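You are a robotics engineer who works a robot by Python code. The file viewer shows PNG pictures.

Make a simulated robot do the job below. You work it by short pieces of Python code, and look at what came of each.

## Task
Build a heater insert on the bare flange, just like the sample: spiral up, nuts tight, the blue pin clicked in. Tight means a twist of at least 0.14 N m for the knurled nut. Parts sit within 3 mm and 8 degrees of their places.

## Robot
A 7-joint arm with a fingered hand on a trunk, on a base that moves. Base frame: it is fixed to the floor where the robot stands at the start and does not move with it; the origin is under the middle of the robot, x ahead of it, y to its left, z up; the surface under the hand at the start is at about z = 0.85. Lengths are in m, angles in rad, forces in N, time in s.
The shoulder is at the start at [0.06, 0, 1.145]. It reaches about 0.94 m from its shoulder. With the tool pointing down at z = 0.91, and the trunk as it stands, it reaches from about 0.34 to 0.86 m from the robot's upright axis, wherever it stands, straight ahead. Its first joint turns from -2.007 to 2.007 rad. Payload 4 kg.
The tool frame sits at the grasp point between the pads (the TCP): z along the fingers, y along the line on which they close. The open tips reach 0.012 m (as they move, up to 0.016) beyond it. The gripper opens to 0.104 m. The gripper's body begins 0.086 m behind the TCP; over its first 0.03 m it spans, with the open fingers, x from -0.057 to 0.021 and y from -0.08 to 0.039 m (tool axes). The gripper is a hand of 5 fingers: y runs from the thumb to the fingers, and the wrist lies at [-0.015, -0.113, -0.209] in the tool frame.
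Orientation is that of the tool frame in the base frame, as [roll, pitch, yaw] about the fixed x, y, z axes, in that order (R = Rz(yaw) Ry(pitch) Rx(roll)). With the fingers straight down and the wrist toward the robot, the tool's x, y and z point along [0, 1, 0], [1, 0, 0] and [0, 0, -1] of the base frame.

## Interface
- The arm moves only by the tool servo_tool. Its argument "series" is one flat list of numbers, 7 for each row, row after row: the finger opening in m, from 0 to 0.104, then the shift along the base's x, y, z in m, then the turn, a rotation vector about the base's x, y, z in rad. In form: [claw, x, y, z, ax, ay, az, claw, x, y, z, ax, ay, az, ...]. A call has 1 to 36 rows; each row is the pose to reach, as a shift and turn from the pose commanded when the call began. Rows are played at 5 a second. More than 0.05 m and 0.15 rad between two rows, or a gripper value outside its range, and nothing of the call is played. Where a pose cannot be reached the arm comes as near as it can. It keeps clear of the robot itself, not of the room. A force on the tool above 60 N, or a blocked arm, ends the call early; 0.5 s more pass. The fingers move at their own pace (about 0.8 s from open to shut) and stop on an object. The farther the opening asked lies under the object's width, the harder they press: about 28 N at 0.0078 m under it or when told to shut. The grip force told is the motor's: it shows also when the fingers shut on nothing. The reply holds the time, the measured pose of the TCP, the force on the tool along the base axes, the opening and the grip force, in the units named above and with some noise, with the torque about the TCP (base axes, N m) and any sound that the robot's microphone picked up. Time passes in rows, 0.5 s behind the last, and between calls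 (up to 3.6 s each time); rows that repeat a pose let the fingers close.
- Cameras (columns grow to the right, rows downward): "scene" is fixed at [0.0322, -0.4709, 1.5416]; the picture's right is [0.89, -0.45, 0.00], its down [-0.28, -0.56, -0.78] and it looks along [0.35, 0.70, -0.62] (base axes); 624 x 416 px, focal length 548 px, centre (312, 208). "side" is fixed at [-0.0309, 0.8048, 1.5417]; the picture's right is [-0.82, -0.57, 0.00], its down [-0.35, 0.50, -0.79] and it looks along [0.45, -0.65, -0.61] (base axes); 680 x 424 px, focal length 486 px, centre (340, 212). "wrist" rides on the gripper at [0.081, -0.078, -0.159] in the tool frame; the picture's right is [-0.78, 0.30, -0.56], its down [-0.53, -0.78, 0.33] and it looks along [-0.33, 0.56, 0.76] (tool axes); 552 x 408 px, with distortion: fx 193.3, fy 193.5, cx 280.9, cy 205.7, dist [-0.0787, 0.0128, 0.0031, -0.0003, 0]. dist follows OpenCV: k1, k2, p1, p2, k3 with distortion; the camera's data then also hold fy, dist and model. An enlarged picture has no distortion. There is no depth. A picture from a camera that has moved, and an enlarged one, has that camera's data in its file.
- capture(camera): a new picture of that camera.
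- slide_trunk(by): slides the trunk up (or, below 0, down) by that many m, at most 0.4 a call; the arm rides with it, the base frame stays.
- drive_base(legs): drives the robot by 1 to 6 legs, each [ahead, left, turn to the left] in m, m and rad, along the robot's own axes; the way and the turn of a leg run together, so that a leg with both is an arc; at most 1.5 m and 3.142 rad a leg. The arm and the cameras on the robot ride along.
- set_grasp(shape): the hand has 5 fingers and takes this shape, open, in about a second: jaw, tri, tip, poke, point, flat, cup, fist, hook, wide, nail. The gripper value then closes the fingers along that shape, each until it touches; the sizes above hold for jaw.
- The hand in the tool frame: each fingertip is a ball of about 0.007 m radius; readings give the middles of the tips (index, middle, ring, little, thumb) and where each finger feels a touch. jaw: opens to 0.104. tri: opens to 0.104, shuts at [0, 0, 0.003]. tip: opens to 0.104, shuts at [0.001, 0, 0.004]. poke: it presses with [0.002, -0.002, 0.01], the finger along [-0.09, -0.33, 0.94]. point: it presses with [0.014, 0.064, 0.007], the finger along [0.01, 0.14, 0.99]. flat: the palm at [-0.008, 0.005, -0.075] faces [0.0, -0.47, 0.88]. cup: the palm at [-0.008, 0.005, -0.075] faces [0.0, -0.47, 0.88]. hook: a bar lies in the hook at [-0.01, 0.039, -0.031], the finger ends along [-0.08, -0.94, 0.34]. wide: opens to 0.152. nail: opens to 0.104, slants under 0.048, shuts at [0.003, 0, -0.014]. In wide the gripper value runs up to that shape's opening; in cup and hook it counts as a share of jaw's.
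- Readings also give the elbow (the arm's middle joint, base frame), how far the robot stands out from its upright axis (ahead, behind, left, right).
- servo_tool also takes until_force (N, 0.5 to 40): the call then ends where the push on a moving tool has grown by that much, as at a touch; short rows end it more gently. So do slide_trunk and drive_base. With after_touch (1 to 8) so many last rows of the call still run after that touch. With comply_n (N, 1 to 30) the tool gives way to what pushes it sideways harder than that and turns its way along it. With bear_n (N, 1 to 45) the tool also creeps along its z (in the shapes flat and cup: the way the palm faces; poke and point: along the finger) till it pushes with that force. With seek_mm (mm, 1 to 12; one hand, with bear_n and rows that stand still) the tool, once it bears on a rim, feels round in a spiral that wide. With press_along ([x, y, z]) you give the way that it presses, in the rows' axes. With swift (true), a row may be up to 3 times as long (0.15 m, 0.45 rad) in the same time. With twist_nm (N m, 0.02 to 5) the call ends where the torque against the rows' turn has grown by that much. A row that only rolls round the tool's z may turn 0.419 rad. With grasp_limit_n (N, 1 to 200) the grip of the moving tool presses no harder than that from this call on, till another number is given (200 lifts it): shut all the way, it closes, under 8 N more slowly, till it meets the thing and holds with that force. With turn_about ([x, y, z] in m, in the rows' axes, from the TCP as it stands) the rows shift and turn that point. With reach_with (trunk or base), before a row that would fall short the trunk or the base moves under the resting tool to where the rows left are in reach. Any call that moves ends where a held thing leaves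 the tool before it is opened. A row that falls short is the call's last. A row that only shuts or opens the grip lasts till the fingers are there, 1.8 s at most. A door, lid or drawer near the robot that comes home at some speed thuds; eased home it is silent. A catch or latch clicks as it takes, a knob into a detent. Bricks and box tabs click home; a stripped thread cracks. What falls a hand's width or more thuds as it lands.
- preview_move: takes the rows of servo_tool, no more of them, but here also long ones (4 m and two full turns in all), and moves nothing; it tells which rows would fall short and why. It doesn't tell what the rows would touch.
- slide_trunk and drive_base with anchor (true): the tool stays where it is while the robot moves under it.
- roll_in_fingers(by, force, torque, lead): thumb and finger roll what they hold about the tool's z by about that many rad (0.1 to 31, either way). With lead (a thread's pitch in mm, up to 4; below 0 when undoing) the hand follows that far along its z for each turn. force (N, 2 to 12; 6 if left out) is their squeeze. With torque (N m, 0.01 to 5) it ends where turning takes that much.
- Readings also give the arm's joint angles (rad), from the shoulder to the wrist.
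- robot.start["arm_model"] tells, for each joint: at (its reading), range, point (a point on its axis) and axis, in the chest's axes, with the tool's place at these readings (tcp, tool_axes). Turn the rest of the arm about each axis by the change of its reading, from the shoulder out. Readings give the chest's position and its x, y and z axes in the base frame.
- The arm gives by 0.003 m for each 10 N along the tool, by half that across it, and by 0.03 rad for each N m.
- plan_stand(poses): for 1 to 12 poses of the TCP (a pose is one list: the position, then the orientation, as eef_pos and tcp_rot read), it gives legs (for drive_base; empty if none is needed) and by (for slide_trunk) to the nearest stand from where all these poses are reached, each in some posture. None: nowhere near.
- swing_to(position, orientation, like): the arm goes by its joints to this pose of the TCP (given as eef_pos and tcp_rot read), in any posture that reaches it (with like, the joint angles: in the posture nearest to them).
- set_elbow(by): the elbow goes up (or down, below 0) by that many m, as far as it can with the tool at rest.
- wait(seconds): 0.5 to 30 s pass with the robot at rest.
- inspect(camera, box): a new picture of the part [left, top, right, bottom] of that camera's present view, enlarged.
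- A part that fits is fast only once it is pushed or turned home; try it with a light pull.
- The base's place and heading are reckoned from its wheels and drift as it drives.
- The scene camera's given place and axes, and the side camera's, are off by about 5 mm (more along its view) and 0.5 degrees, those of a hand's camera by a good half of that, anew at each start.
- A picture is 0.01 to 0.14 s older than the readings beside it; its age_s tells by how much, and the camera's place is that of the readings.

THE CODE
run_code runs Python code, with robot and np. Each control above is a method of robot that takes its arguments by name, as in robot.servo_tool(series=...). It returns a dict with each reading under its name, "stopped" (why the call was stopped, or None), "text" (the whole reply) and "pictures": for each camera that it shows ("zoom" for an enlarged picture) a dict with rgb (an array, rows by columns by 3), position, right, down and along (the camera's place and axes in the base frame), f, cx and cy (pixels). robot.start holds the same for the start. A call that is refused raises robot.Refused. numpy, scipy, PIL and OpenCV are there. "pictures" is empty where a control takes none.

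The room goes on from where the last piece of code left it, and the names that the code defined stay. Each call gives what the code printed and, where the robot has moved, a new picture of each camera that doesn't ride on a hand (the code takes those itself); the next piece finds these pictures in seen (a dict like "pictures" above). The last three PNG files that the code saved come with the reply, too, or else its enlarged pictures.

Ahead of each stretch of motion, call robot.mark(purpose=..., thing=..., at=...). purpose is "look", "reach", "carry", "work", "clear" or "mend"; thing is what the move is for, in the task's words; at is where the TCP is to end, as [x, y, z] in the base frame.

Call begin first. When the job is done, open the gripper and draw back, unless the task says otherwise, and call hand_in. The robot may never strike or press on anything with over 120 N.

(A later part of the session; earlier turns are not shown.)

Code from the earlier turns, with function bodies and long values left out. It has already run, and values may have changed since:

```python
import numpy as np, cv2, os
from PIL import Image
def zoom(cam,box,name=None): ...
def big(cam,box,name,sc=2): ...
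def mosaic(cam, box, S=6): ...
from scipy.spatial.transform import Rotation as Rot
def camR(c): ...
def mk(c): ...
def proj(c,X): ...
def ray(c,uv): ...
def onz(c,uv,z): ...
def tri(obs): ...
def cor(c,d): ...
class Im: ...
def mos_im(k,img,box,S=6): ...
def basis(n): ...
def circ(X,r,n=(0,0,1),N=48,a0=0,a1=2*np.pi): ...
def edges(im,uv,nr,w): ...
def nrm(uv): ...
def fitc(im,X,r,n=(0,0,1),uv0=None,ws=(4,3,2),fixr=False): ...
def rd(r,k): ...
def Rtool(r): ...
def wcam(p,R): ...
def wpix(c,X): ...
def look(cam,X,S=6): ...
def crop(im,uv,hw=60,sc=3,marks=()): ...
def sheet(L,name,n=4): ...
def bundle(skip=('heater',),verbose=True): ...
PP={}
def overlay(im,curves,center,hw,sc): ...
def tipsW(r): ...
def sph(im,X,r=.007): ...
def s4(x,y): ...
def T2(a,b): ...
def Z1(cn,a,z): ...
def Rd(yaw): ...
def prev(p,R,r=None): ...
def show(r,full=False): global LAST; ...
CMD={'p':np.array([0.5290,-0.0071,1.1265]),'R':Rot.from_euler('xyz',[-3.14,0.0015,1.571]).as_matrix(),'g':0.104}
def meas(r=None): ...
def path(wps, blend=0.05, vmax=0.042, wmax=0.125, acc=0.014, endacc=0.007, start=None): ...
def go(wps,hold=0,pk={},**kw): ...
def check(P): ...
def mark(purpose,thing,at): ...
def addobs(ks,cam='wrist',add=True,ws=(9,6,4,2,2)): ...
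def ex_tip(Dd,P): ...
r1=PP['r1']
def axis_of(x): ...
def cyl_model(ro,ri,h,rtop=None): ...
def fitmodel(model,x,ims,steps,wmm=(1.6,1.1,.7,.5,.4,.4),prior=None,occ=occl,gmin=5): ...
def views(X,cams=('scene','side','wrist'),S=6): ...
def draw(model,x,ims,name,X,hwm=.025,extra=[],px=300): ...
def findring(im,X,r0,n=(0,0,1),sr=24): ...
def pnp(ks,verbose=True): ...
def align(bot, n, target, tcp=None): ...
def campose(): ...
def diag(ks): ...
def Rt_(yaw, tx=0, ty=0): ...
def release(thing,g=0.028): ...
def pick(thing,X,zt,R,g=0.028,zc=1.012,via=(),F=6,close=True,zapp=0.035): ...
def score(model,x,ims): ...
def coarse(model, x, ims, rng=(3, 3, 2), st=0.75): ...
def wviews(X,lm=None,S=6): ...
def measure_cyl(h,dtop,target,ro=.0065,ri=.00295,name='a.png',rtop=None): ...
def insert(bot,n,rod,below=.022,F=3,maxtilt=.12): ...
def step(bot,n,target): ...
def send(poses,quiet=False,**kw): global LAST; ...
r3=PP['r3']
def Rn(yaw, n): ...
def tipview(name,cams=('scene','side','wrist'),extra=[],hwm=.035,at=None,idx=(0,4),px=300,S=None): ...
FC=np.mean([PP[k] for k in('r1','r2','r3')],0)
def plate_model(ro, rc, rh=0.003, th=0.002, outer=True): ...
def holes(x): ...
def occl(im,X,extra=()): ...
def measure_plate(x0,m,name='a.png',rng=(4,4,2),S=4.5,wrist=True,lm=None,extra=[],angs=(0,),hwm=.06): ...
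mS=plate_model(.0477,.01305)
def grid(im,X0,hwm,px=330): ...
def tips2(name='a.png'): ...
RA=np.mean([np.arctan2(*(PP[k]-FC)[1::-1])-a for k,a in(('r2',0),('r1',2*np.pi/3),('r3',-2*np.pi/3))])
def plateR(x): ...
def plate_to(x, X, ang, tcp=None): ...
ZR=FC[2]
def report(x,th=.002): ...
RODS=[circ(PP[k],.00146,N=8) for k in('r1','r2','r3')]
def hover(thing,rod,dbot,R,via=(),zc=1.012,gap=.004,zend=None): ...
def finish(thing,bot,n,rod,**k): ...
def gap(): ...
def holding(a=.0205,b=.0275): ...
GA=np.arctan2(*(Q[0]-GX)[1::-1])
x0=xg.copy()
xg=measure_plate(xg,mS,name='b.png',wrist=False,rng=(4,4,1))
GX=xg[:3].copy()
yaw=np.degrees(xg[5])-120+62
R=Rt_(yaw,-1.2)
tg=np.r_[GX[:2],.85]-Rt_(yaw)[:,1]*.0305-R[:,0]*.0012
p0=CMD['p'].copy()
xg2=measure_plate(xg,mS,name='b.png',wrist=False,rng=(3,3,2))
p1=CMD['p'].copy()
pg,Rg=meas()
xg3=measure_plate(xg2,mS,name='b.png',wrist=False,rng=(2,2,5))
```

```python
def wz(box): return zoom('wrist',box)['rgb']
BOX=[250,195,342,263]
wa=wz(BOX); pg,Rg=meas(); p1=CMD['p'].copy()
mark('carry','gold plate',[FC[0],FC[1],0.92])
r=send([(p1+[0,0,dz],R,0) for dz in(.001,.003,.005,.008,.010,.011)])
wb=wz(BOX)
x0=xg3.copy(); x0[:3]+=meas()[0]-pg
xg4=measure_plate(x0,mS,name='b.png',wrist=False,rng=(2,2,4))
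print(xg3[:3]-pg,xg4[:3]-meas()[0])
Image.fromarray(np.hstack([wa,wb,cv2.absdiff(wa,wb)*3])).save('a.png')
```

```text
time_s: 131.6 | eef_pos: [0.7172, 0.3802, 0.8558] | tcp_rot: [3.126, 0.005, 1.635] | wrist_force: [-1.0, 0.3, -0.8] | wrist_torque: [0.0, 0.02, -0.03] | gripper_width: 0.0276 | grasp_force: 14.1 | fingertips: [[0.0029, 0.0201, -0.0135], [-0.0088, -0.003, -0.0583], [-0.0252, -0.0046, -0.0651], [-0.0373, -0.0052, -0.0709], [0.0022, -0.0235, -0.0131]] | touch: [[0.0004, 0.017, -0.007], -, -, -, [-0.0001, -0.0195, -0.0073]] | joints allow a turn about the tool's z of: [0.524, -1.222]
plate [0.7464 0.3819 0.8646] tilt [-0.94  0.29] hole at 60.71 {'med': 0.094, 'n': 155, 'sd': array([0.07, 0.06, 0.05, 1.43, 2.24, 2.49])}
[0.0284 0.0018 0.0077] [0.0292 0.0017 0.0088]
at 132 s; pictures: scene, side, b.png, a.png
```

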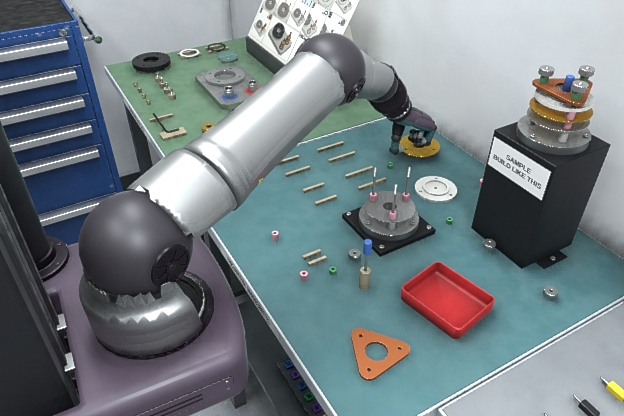

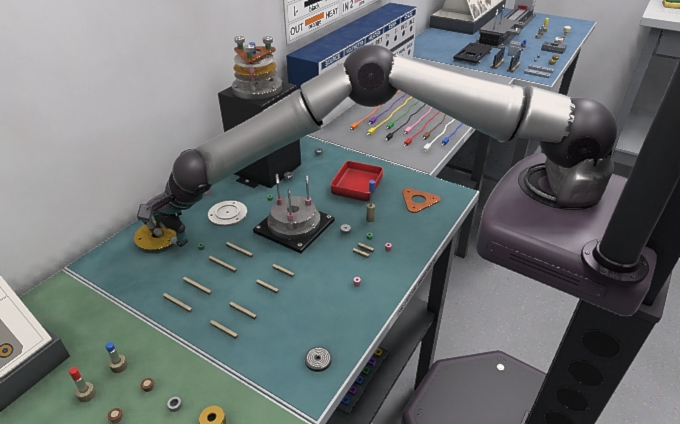

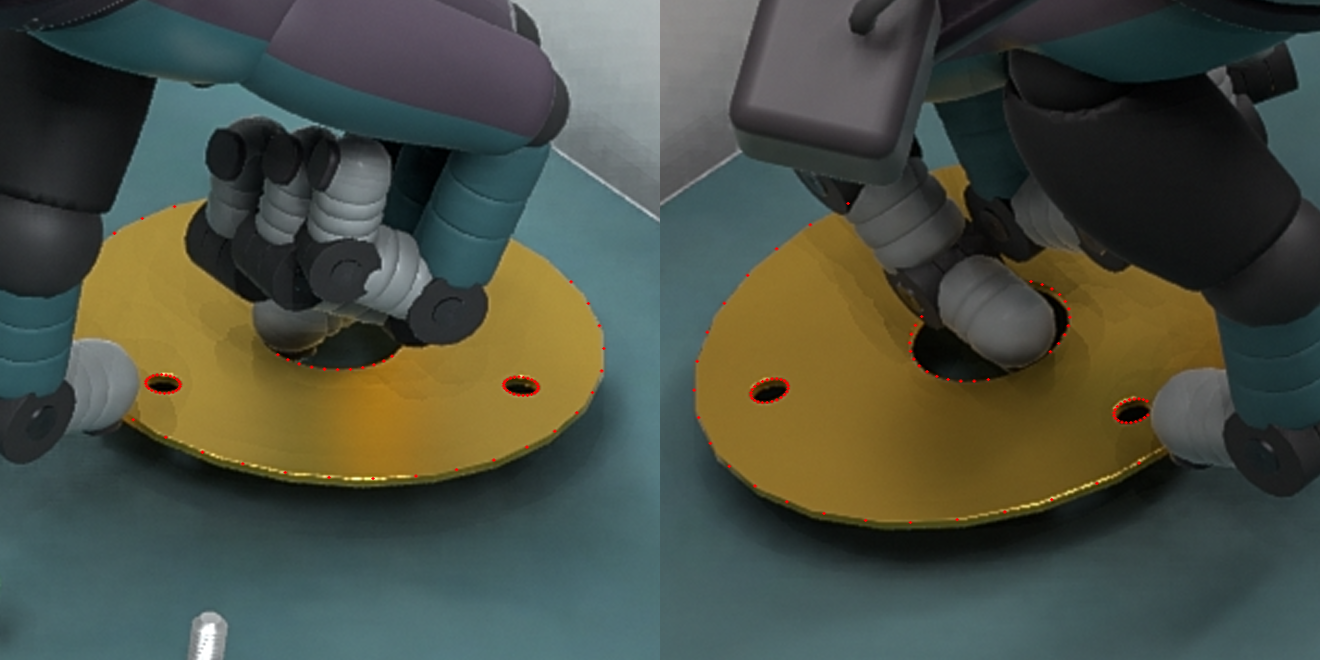

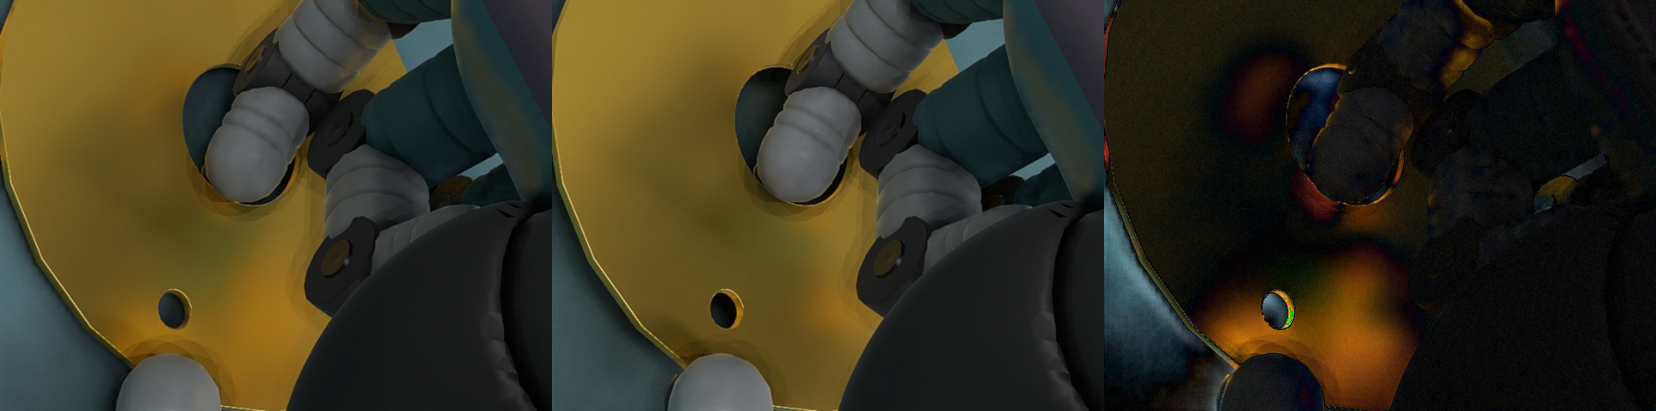

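```python
pa,Ra=plate_to(xg4,np.r_[FC[:2],ZR+.002+.006],RA); print(pa,Rot.from_matrix(Ra).as_euler('xyz'))
Rm=Rot.from_rotvec(.55*Rot.from_matrix(Ra@CMD['R'].T).as_rotvec()).as_matrix()@CMD['R']
P=path([(CMD['p']+[-.015,-.005,.07],None,0),([0.60,0.30,1.0],Rm,0),(pa+[0,0,.022],Ra,0),(pa,Ra,0)],blend=[.04,.05,.016],vmax=.026,acc=.005,endacc=.004)
t=check(P); print(len(P),t)
r=send(P+[P[-1]])
LM=['gB','c0','pF','nA','gC','gA','pA','c1','c2','c3','pE','o1','o2','nC']
xg5=measure_plate(np.r_[FC[:2],ZR+.008,0,0,RA],mS,extra=RODS); report(xg5)
```

```text
[0.5158 0.2093 0.9793] [ 3.1368 -0.0061  0.6223]
19 every row is in reach
time_s: 135.9 | eef_pos: [0.5171, 0.2105, 0.9766] | tcp_rot: [3.141, -0.004, 0.621] | wrist_force: [0.4, 0.0, -0.9] | wrist_torque: [0.01, 0.01, 0.02] | gripper_width: 0.0276 | grasp_force: 13.8 | fingertips: [[0.0019, 0.0213, -0.0128], [-0.0088, -0.003, -0.0583], [-0.0252, -0.0046, -0.0651], [-0.0373, -0.0052, -0.0709], [0.0004, -0.0227, -0.0148]] | touch: [[-0.0019, 0.017, -0.007], -, -, -, [-0.0007, -0.0172, -0.0069]] | joints allow a turn about the tool's z of: [2.094, -1.396]
plate [0.535  0.1856 0.9837] tilt [ 2.14 -0.74] hole at 3.06 {'med': 0.091, 'n': 232, 'sd': array([0.04, 0.05, 0.04, 1.29, 1.94, 1.45])}
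  hole underside - rod tip [2.34 0.59 3.78]
  hole underside - rod tip [2.17 0.25 6.21]
  hole underside - rod tip [2.57 0.27 5.27]
at 136 s; pictures: scene, side, a.png
```

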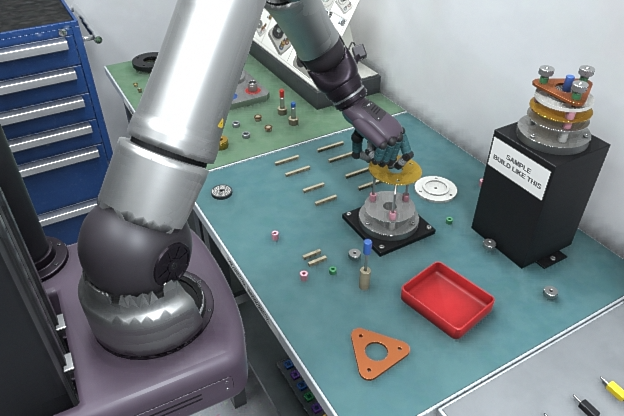

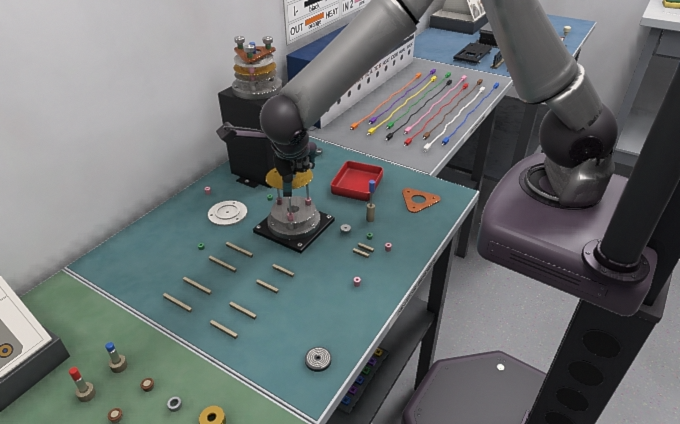

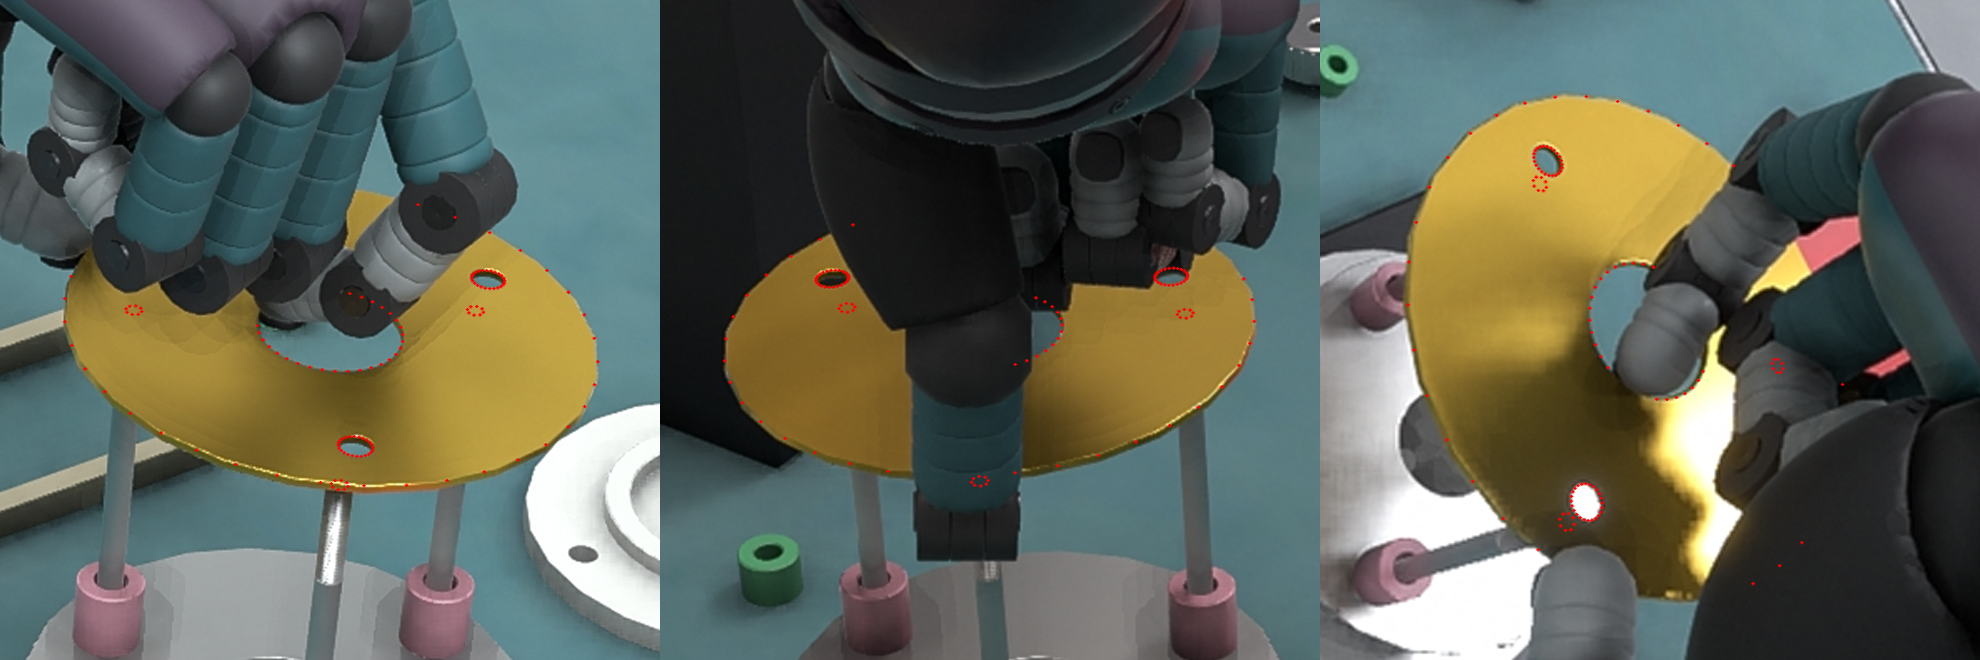

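```python
pa,Ra=plate_to(xg5,np.r_[FC[:2],ZR+.002+.002],RA); p0=CMD['p'].copy()
r=send([(np.r_[pa[:2],(pa[2]+p0[2])/2],Ra,0),(pa,Ra,0)])
xg6=measure_plate(np.r_[FC[:2],ZR+.004,0,0,RA],mS,extra=RODS,rng=(2,2,2)); report(xg6)
pt,Rt=meas()
for k in('r1','r2','r3'): print(k,np.round(Rt.T@(np.r_[PP[k][:2],xg6[2]+.04]-pt)*1000,1))
```

```text
time_s: 136.6 | eef_pos: [0.5141, 0.2103, 0.9723] | tcp_rot: [3.106, -0.029, 0.623] | wrist_force: [-0.2, -0.4, -0.9] | wrist_torque: [-0.01, 0.05, -0.01] | gripper_width: 0.0276 | grasp_force: 14.2 | fingertips: [[0.0019, 0.0213, -0.0128], [-0.0088, -0.003, -0.0583], [-0.0252, -0.0046, -0.0651], [-0.0373, -0.0052, -0.0709], [0.0004, -0.0227, -0.0148]] | touch: [[-0.0022, 0.0175, -0.0067], -, -, -, [0.0005, -0.0175, -0.0065]] | joints allow a turn about the tool's z of: [2.094, -6.283]
plate [0.5327 0.1855 0.9812] tilt [-0.   -0.22] hole at 3.17 {'med': 0.099, 'n': 201, 'sd': array([0.04, 0.05, 0.05, 1.33, 2.12, 1.6 ])}
  hole underside - rod tip [0.12 0.55 2.66]
  hole underside - rod tip [-0.14  0.11  2.76]
  hole underside - rod tip [0.38 0.14 2.51]
r1 [  3.7  -3.1 -49. ]
r2 [ 32.   52.3 -46.2]
r3 [-30.3  49.2 -48.1]
at 137 s; pictures: scene, side, a.png
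```

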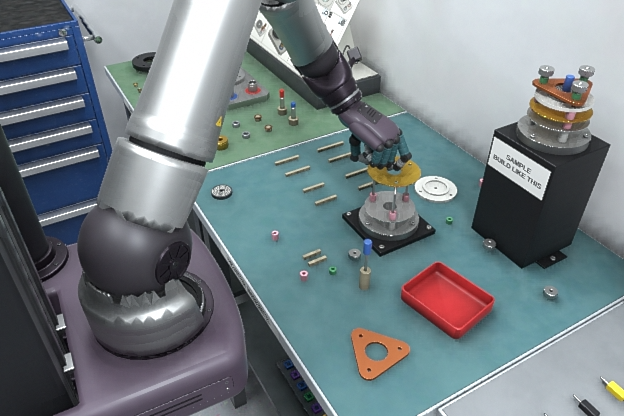

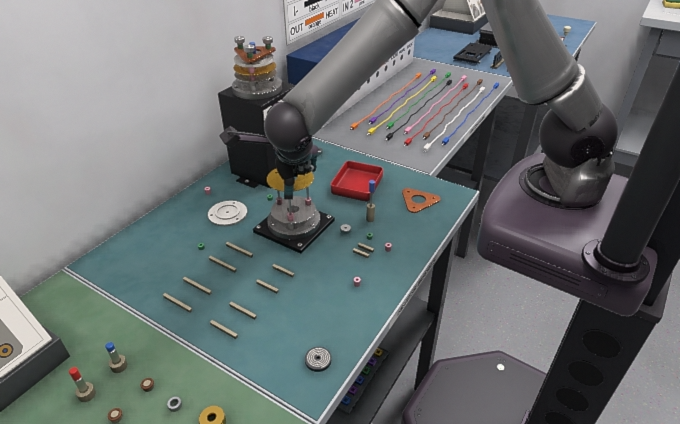

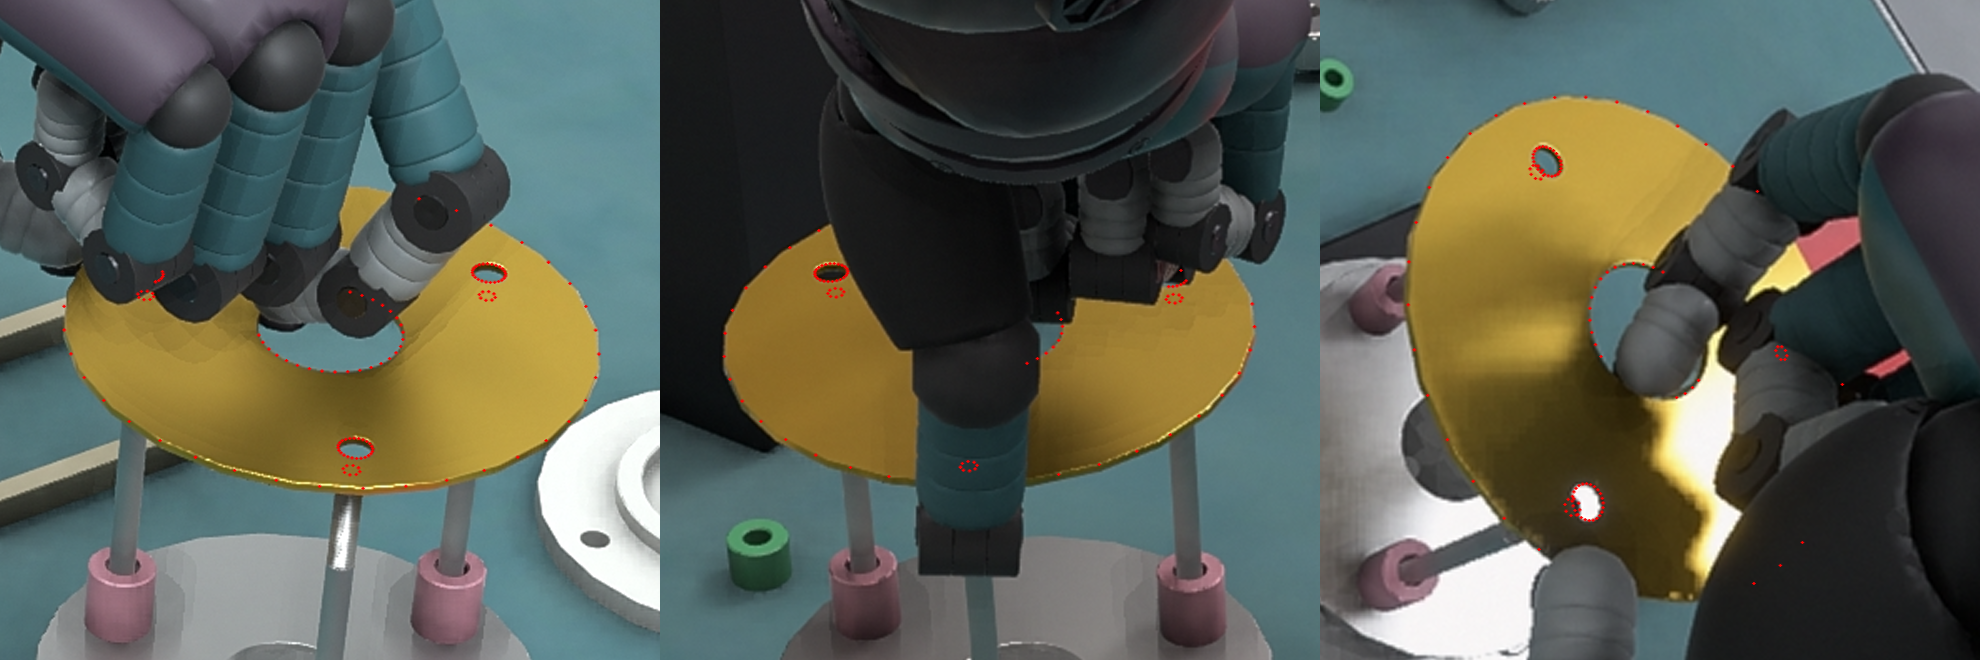

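```python
pa,Ra=plate_to(xg6,np.r_[FC[:2],xg6[2]],RA)
r=send([(pa-[0,0,dz],Ra,0) for dz in np.r_[0,.002,.004,.007,np.arange(.011,.0611,.005)]],until_force=4)
z=xg6[2]-(pa[2]-CMD['p'][2])
xg7=measure_plate(np.r_[FC[:2],z,0,0,RA],mS,extra=RODS,rng=(1,1,6),wrist=False,hwm=.075); report(xg7)
```

```text
time_s: 140.0 | eef_pos: [0.5144, 0.2092, 0.9125] | tcp_rot: [3.103, -0.019, 0.611] | wrist_force: [-0.3, 0.6, -0.6] | wrist_torque: [0.05, -0.01, 0.02] | gripper_width: 0.0276 | grasp_force: 13.6 | fingertips: [[0.0019, 0.0213, -0.0128], [-0.0088, -0.003, -0.0583], [-0.0252, -0.0046, -0.0651], [-0.0373, -0.0052, -0.0709], [0.0004, -0.0227, -0.0148]] | touch: [[-0.0005, 0.0172, -0.0069], -, -, -, [-0.0002, -0.0176, -0.0059]] | joints allow a turn about the tool's z of: [2.094, -6.283]
plate [0.5326 0.1848 0.9207] tilt [1.11 0.24] hole at 2.81 {'med': 0.104, 'n': 117, 'sd': array([0.07, 0.08, 0.07, 1.76, 2.55, 2.29])}
  hole underside - rod tip [ -0.02  -0.49 -58.56]
  hole underside - rod tip [ -0.09  -0.56 -57.61]
  hole underside - rod tip [  0.04  -0.55 -57.42]
at 140 s; pictures: scene, side, a.png
```

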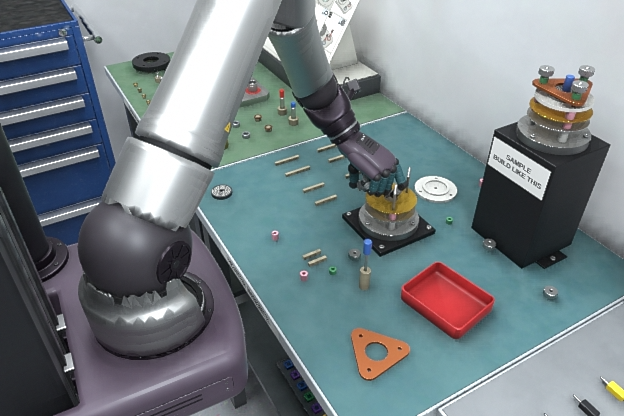

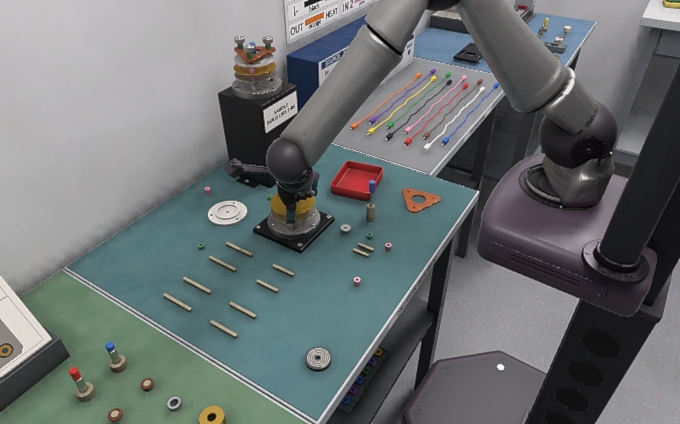

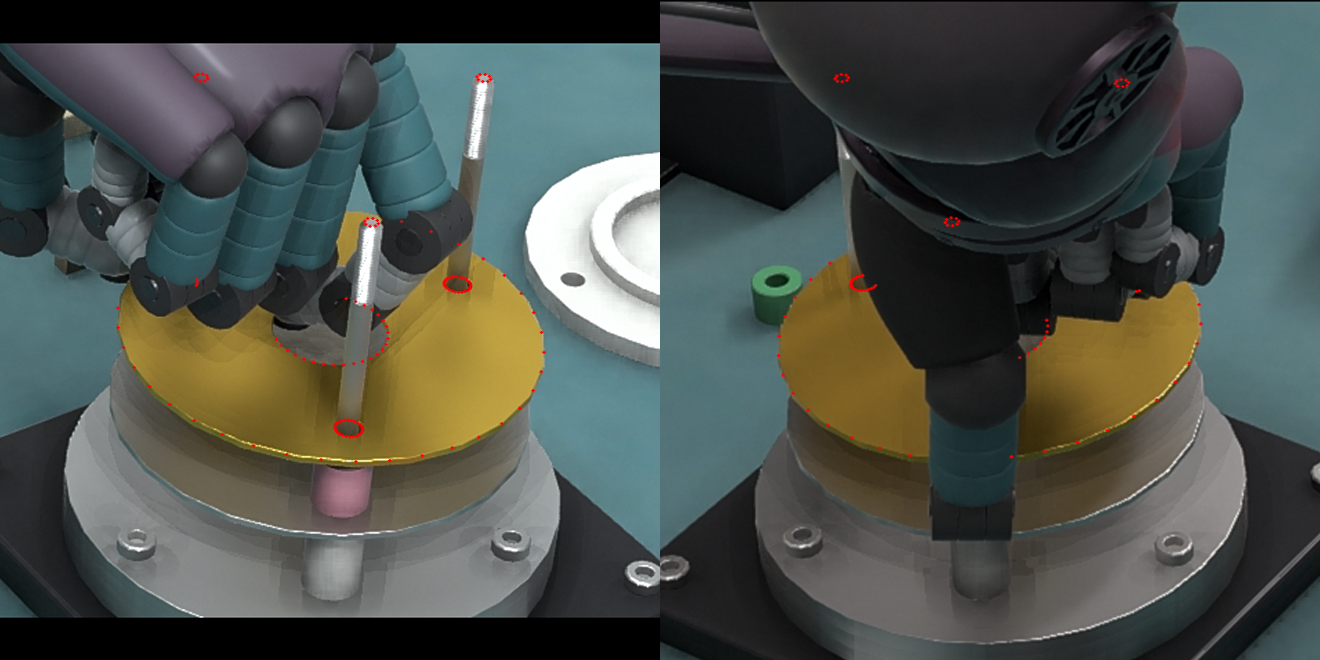

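```python
p0=CMD['p'].copy(); R=CMD['R']
r=send([(p0-[0,0,dz],R,0) for dz in (.002,.004)],until_force=3)
p0=CMD['p'].copy(); mark('clear','gold plate',[p0[0],p0[1],1.01])
P=[(p0,R,.041)]+path([([p0[0],p0[1],1.012],None,.041)],start=(p0,R,.041),acc=.006,vmax=.03)
r=send(P)
xg8=measure_plate(np.r_[FC[:2],.9165,0,0,RA],mS,extra=RODS,rng=(1,1,3),wrist=False,hwm=.075)
```

```text
time_s: 140.8 | eef_pos: [0.514, 0.2092, 0.9078] | tcp_rot: [3.102, -0.021, 0.608] | wrist_force: [0.2, 0.1, -0.4] | wrist_torque: [0.01, 0.0, 0.02] | gripper_width: 0.0276 | grasp_force: 14.4 | fingertips: [[0.0019, 0.0213, -0.0128], [-0.0088, -0.003, -0.0583], [-0.0252, -0.0046, -0.0651], [-0.0373, -0.0052, -0.0709], [0.0004, -0.0227, -0.0148]] | touch: [[-0.0012, 0.017, -0.0076], -, -, -, [-0.0001, -0.0174, -0.0066]] | joints allow a turn about the tool's z of: [2.094, -6.283]
time_s: 143.7 | eef_pos: [0.5138, 0.2084, 1.0109] | tcp_rot: [3.102, -0.021, 0.608] | wrist_force: [-0.7, -0.6, -1.1] | wrist_torque: [-0.02, 0.02, 0.02] | gripper_width: 0.0414 | grasp_force: 0.0 | fingertips: [[0.0019, 0.0278, -0.0136], [-0.009, -0.0036, -0.0481], [-0.0242, -0.0068, -0.0564], [-0.0359, -0.0088, -0.062], [0.0012, -0.0285, -0.0152]] | joints allow a turn about the tool's z of: [2.094, -4.887]
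plate [0.532  0.1855 0.9164] tilt [0.1  0.04] hole at 2.68 {'med': 0.089, 'n': 241, 'sd': array([0.04, 0.04, 0.04, 1.27, 1.26, 1.48])}
at 144 s; pictures: scene, side, a.png
```

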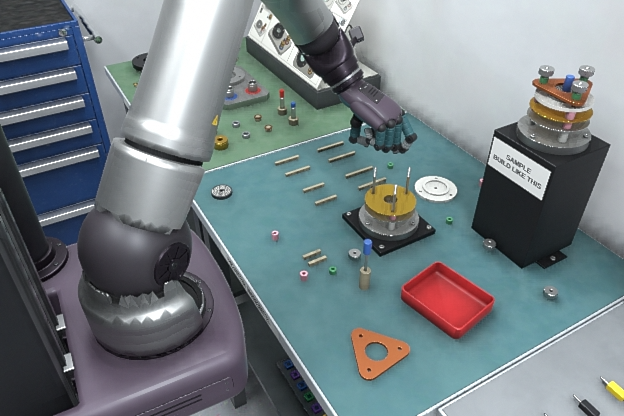

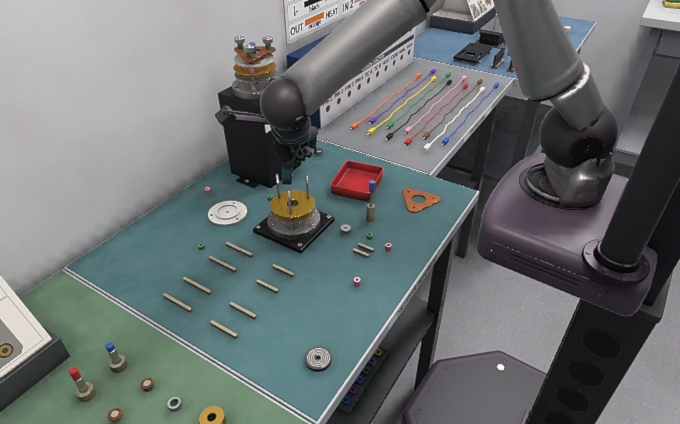

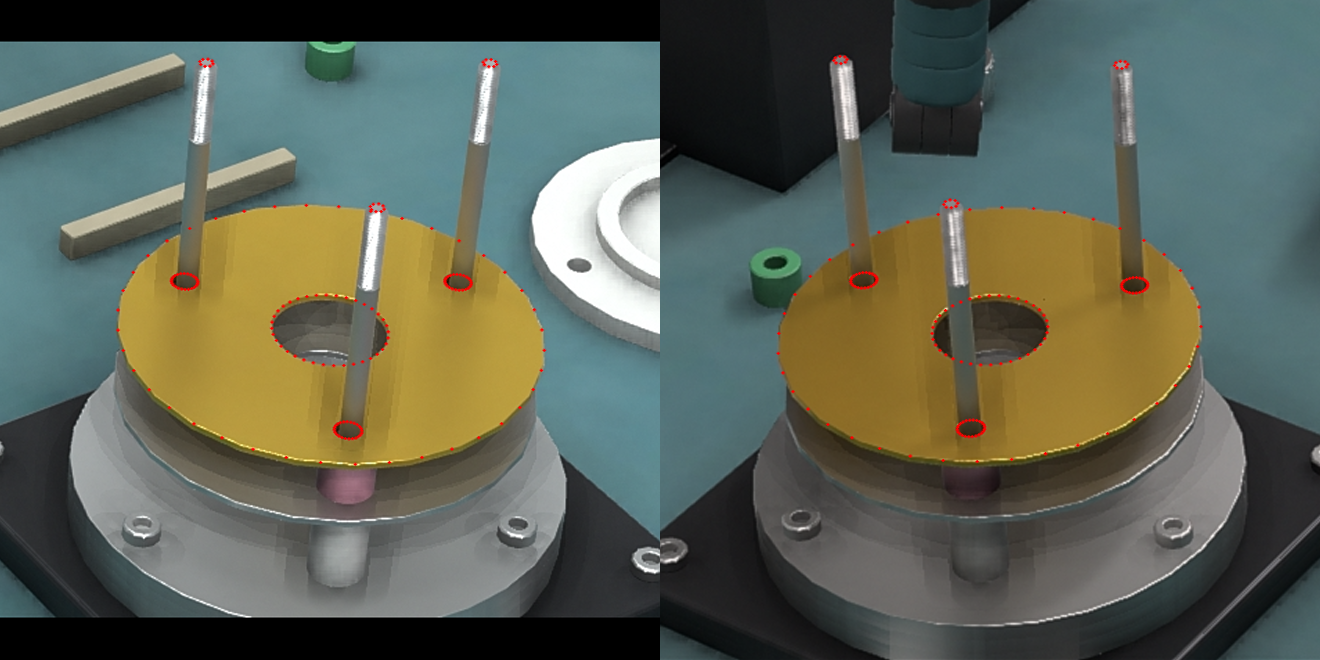

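```python
X=PP['pE']; mark('reach','pink spacer',[X[0],X[1],.863])
LAST=robot.set_grasp(shape='tip'); CMD['g']=.104
LM=['gB','c0','pF','nA','gC','gA','c1','c2','c3','o1','o2','nC','o3']
r=pick('pink spacer',X,0.8630,Rt_(-22,-2),via=[([0.38,0.16,1.005],Rt_(-25,-2),0.04)])
if r and holding():
    r=hover('pink spacer',r3,.013,Rt_(0,-2),via=[([0.39,0.145,1.008],Rt_(-15,-2),0)])
    if r: bot,n=measure_cyl(.014,.001,r3)
```

```text
time_s: 150.5 | eef_pos: [0.3237, 0.1337, 0.8621] | tcp_rot: [3.109, 0.001, 1.19] | wrist_force: [-0.7, -0.4, 4.1] | mean force: [-0.01, 0.03, 1.14] | wrist_torque: [0.05, 0.0, -0.03] | gripper_width: 0.0096 | grasp_force: 6.3 | fingertips: [[0.0014, 0.0101, 0.0041], [-0.0079, -0.0034, -0.0579], [-0.0255, -0.0054, -0.0649], [-0.0368, -0.0053, -0.0703], [-0.0002, -0.0127, 0.0031]] | touch: [[0.0, 0.0044, 0.0038], -, -, -, [0.0023, -0.0104, 0.0066]] | joints allow a turn about the tool's z of: [0.349, -0.698]
time_s: 153.4 | eef_pos: [0.5145, 0.155, 0.9904] | tcp_rot: [3.109, -0.002, 1.569] | wrist_force: [-0.3, -0.4, 0.4] | wrist_torque: [-0.01, 0.0, -0.01] | gripper_width: 0.0096 | grasp_force: 6.1 | fingertips: [[0.0014, 0.0101, 0.0041], [-0.0082, -0.0026, -0.0579], [-0.0255, -0.0054, -0.0649], [-0.0368, -0.0056, -0.0711], [-0.0002, -0.0127, 0.0031]] | touch: [[-0.0006, 0.0052, 0.0036], -, -, -, [0.001, -0.0072, 0.0031]] | joints allow a turn about the tool's z of: [3.142, -0.349]
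bottom-target mm [-2.17  2.27  1.84] tilt deg [ 1.  -0.1] {'med': 0.093, 'n': 247, 'sd': array([0.04, 0.04, 0.04, 7.19, 6.28])}
at 153 s; pictures: scene, side, a.png
```

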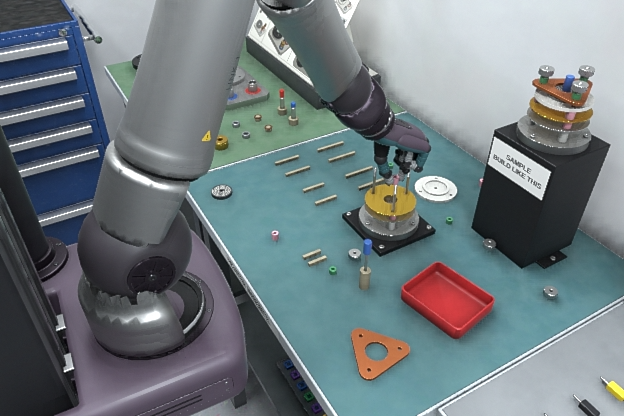

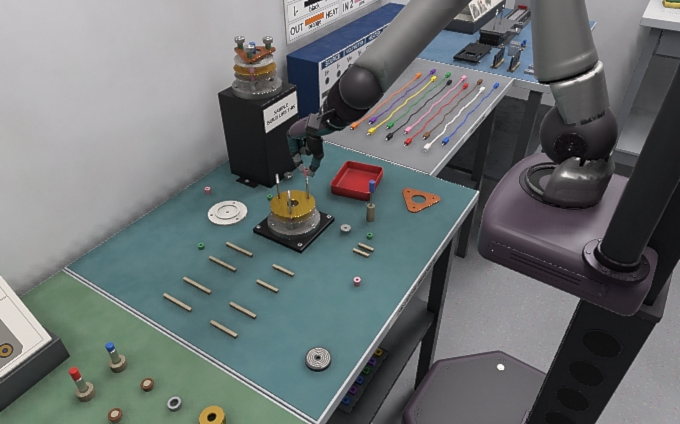

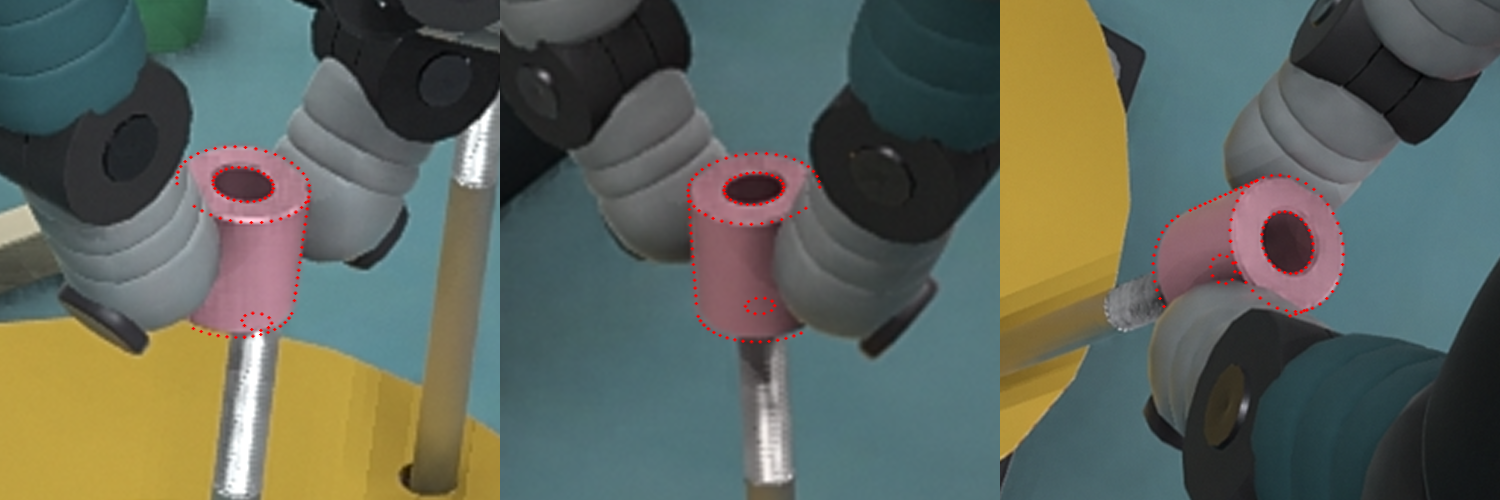

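```python
CMD['p']=CMD['p']+[0,0.0005,-.0015]
if finish('pink spacer',bot,n,r3):
    r=pick('pink spacer',PP['pA'],0.8632,Rt_(0,-2),via=[([0.40,0.21,1.008],Rt_(0,-2),None)],zc=1.008)
    if r and holding():
        print(meas()[0]-CMD['p'])
        r=hover('pink spacer',r1,.013,Rt_(0,-2),via=[([0.41,0.235,1.012],Rt_(0,-2),0)],gap=.005)
        print(meas()[0]-CMD['p'])
        bot,n=measure_cyl(.014,.001,r1)
im=look('scene',r1-[0,0,.04]); Image.fromarray(im.rgb).save('b.png')
```

```text
time_s: 155.9 | eef_pos: [0.5164, 0.1524, 0.9654] | tcp_rot: [3.09, 0.002, 1.574] | wrist_force: [-2.0, -0.4, 0.0] | wrist_torque: [-0.02, 0.01, 0.01] | gripper_width: 0.0094 | grasp_force: 5.4 | fingertips: [[0.0007, 0.0088, 0.0045], [-0.0082, -0.0026, -0.0579], [-0.0255, -0.0054, -0.0649], [-0.0368, -0.0056, -0.0711], [-0.0002, -0.0127, 0.0031]] | touch: [[0.0006, 0.0048, 0.003], -, -, -, [0.0015, -0.008, 0.0027]] | joints allow a turn about the tool's z of: [3.316, -6.283] | stopped in row 10: the force on the tool changed by as much as was asked; the commanded pose now lies on the row's line, as far along as the tool got
stopped: stopped in row 10: the force on the tool changed by as much as was asked; the commanded pose now lies on the row's line, as far along as the tool got
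time_s: 157.5 | eef_pos: [0.5177, 0.1517, 0.9674] | tcp_rot: [3.09, 0.001, 1.574] | wrist_force: [-0.1, -0.8, -0.1] | mean force: [-0.6, -0.05, -0.02] | wrist_torque: [0.02, 0.01, 0.05] | gripper_width: 0.0286 | grasp_force: 0.0 | fingertips: [[0.0003, 0.0216, 0.0041], [-0.009, -0.0027, -0.0478], [-0.0235, -0.0082, -0.0565], [-0.036, -0.0078, -0.0618], [0.0001, -0.0219, 0.0032]] | joints allow a turn about the tool's z of: [3.316, -6.283]
time_s: 162.2 | eef_pos: [0.3238, 0.252, 0.8637] | tcp_rot: [3.107, 0.006, 1.572] | wrist_force: [0.0, -0.1, -0.5] | mean force: [-0.12, -0.02, 0.13] | wrist_torque: [0.01, 0.0, -0.01] | gripper_width: 0.0087 | grasp_force: 5.3 | fingertips: [[0.0009, 0.0114, 0.0043], [-0.0087, -0.0032, -0.0521], [-0.0251, -0.0068, -0.0605], [-0.0359, -0.0081, -0.0662], [-0.0005, -0.0122, 0.0023]] | touch: [[0.0017, 0.0076, 0.0038], -, -, -, [0.0004, -0.0058, 0.0026]] | joints allow a turn about the tool's z of: [3.316, -5.236]
[0.0004 0.0002 0.0005]
time_s: 165.0 | eef_pos: [0.5131, 0.2155, 0.9963] | tcp_rot: [3.107, 0.004, 1.572] | wrist_force: [0.1, 0.0, 0.7] | wrist_torque: [0.0, 0.0, 0.02] | gripper_width: 0.0082 | grasp_force: 3.3 | fingertips: [[0.0004, 0.0117, 0.0036], [-0.0078, -0.0045, -0.0541], [-0.024, -0.005, -0.0611], [-0.0372, -0.007, -0.0664], [-0.0005, -0.0122, 0.0023]] | touch: [[0.0018, 0.0067, 0.0041], -, -, -, [0.002, -0.0045, 0.0028]] | joints allow a turn about the tool's z of: [2.967, -0.524]
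[ 0.0005 -0.0009  0.0017]
bottom-target mm [0.37 1.65 5.21] tilt deg [0.3 1. ] {'med': 0.1, 'n': 227, 'sd': array([0.05, 0.04, 0.05, 7.44, 6.15])}
at 165 s; pictures: scene, side, a.png, b.png
```

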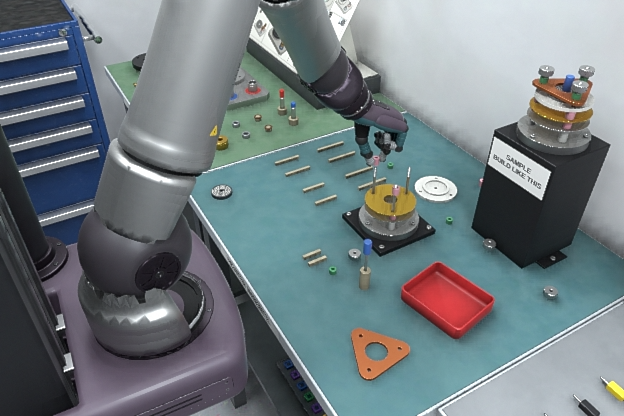

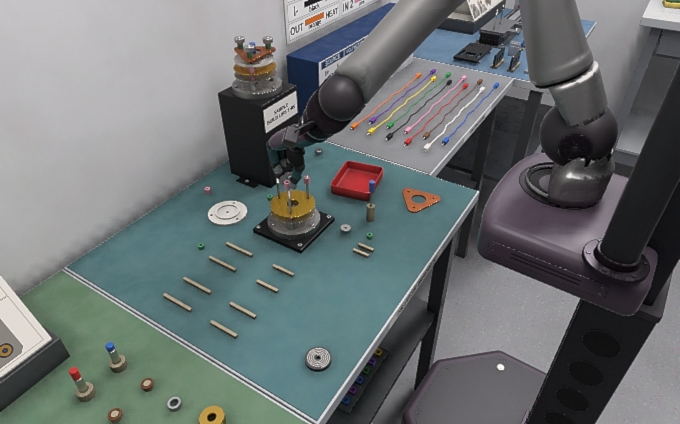

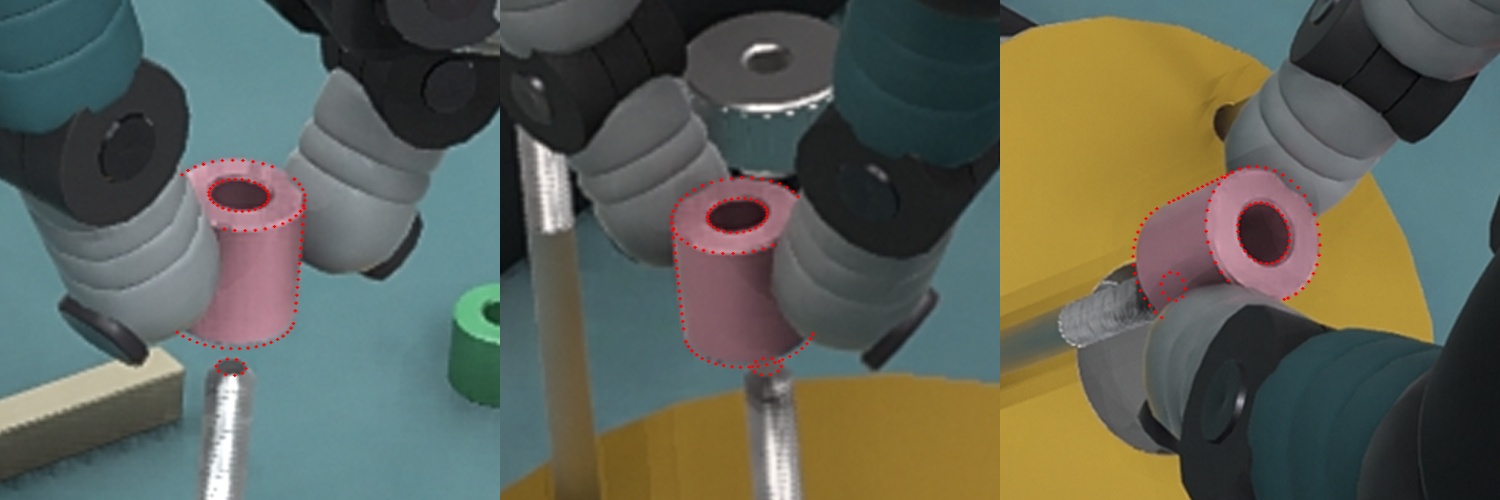

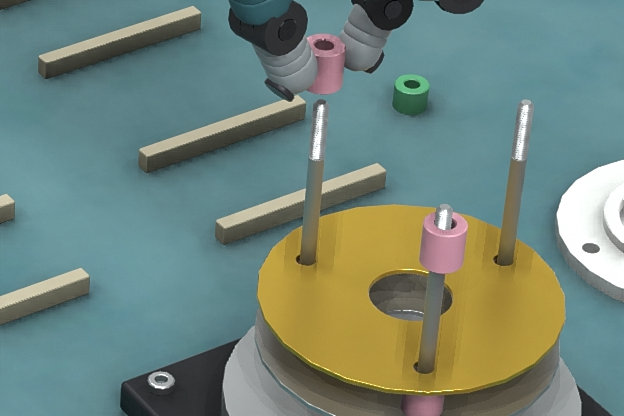

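```python
def finish(thing,bot,n,rod,**k):
    r=insert(bot,n,rod,F=5,**k)
    if not r['stopped']:
        release(thing); return True
    return False
ok=finish('pink spacer',bot,n,r1)
m=cyl_model(.0065,.00295,.014); ims=views(r3-[0,0,.014],cams=('scene','side'))
x=coarse(m,np.r_[r3[:2],.970,0,0],ims,(1,1,4),.5); x,info=fitmodel(m,x,ims,[1e-3]*3+[.05]*2,wmm=(1.1,.7,.5,.4)); print(x,info,(x[:3]-axis_of(x)*.014-r3)*1000)
draw(m,x,ims,'a.png',r3-[0,0,.014])
im=look('scene',r1-[0,0,.04]); Image.fromarray(im.rgb).save('b.png')
```

```text
time_s: 167.8 | eef_pos: [0.5126, 0.2133, 0.9595] | tcp_rot: [3.1, -0.01, 1.572] | wrist_force: [0.9, -3.1, 0.5] | wrist_torque: [-0.01, -0.02, 0.03] | gripper_width: 0.0078 | grasp_force: 5.4 | fingertips: [[0.0016, 0.0103, 0.0038], [-0.0084, -0.0034, -0.0568], [-0.0256, -0.0044, -0.0648], [-0.0365, -0.0045, -0.0701], [-0.001, -0.0105, 0.0031]] | touch: [[0.0018, 0.0063, 0.0044], -, -, -, [0.0023, -0.006, 0.0024]] | joints allow a turn about the tool's z of: [3.142, -6.283] | stopped in row 10: the force on the tool changed by as much as was asked; the commanded pose now lies on the row's line, as far along as the tool got
stopped: stopped in row 10: the force on the tool changed by as much as was asked; the commanded pose now lies on the row's line, as far along as the tool got
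[ 0.5167  0.1529  0.9705 -0.0309 -0.0356] {'med': 0.095, 'n': 153, 'sd': array([0.06, 0.06, 0.06, 7.58, 8.9 ])} [  1.1129   0.1337 -20.0776]
at 168 s; pictures: scene, side, a.png, b.png
```

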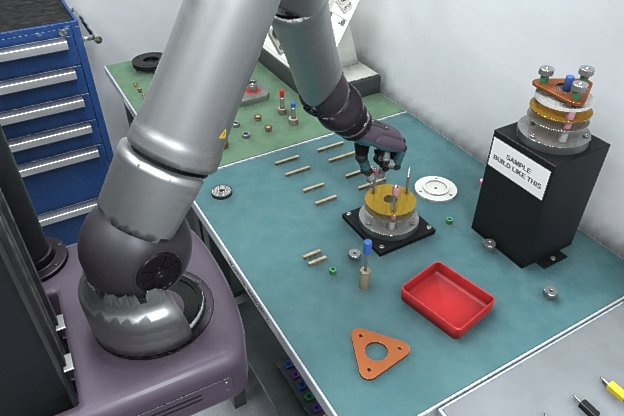

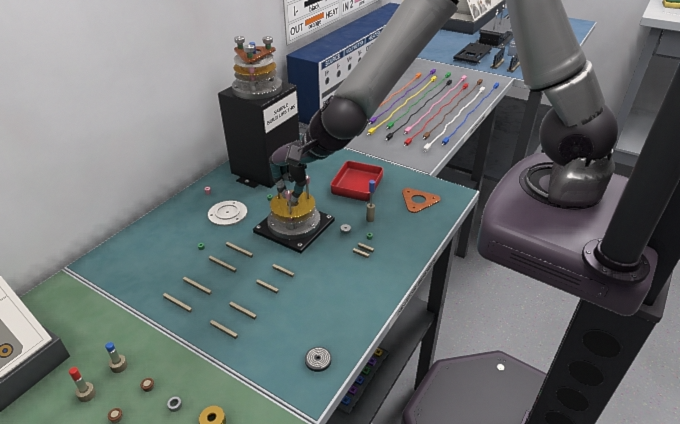

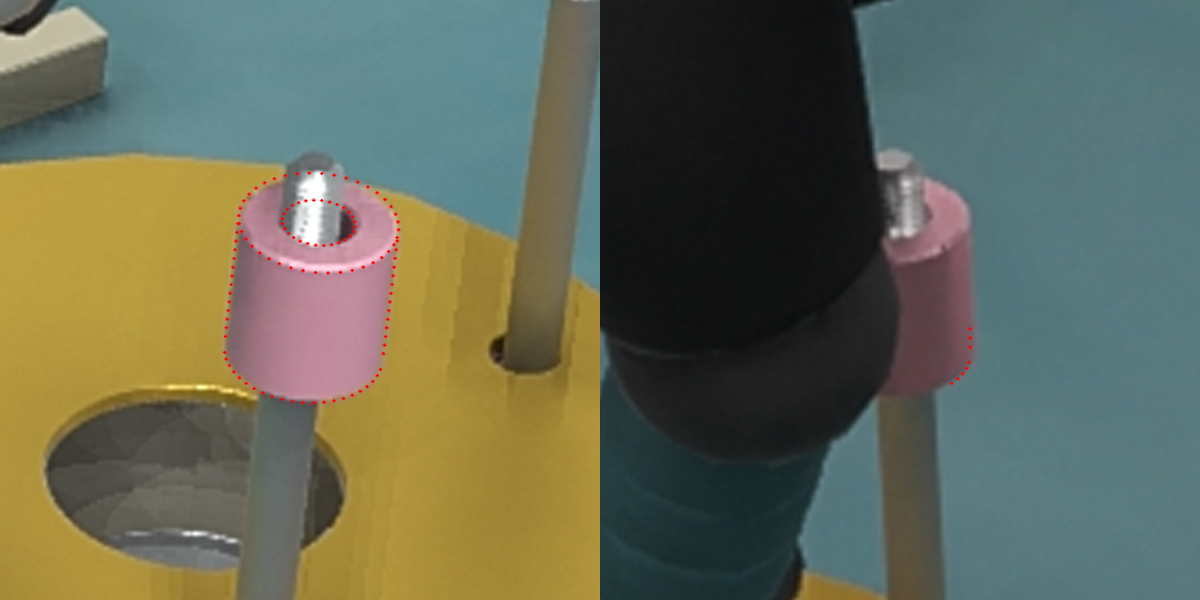

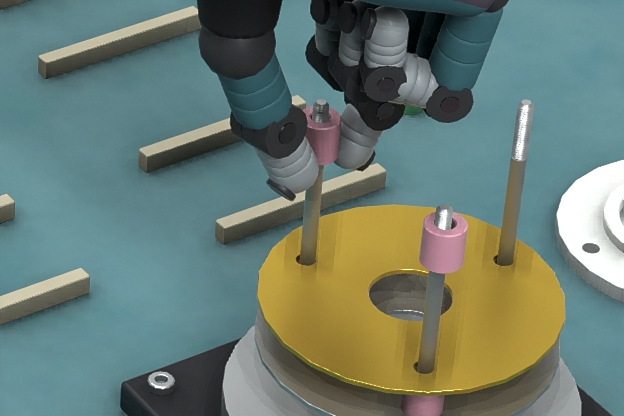

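```python
xr3=x.copy()
ims=wviews(r1-[0,0,.014])
x=coarse(m,np.r_[r1[:2],.970,0,0],ims,(1.5,1.5,4),.5); x,info=fitmodel(m,x,ims,[1e-3]*3+[.05]*2,wmm=(1.1,.7,.5,.4,.4)); print(x,info,(x[:3]-r1)*1000,(x[:3]-axis_of(x)*.014-r1)*1000)
draw(m,x,ims,'a.png',r1-[0,0,.014]); print(CMD['p'],tipsW(LAST)[[0,4]])
```

```text
[ 0.5133  0.2163  0.9705 -0.008   0.0153] {'med': 0.147, 'n': 235, 'sd': array([0.05, 0.05, 0.06, 8.12, 6.71])} [ 0.2245  0.7202 -6.0438] [  0.3366   0.5055 -20.0417]
[0.5122 0.2145 0.9595] [[0.523  0.2149 0.9561]
 [0.5022 0.2123 0.956 ]]
at 168 s; pictures: a.png
```

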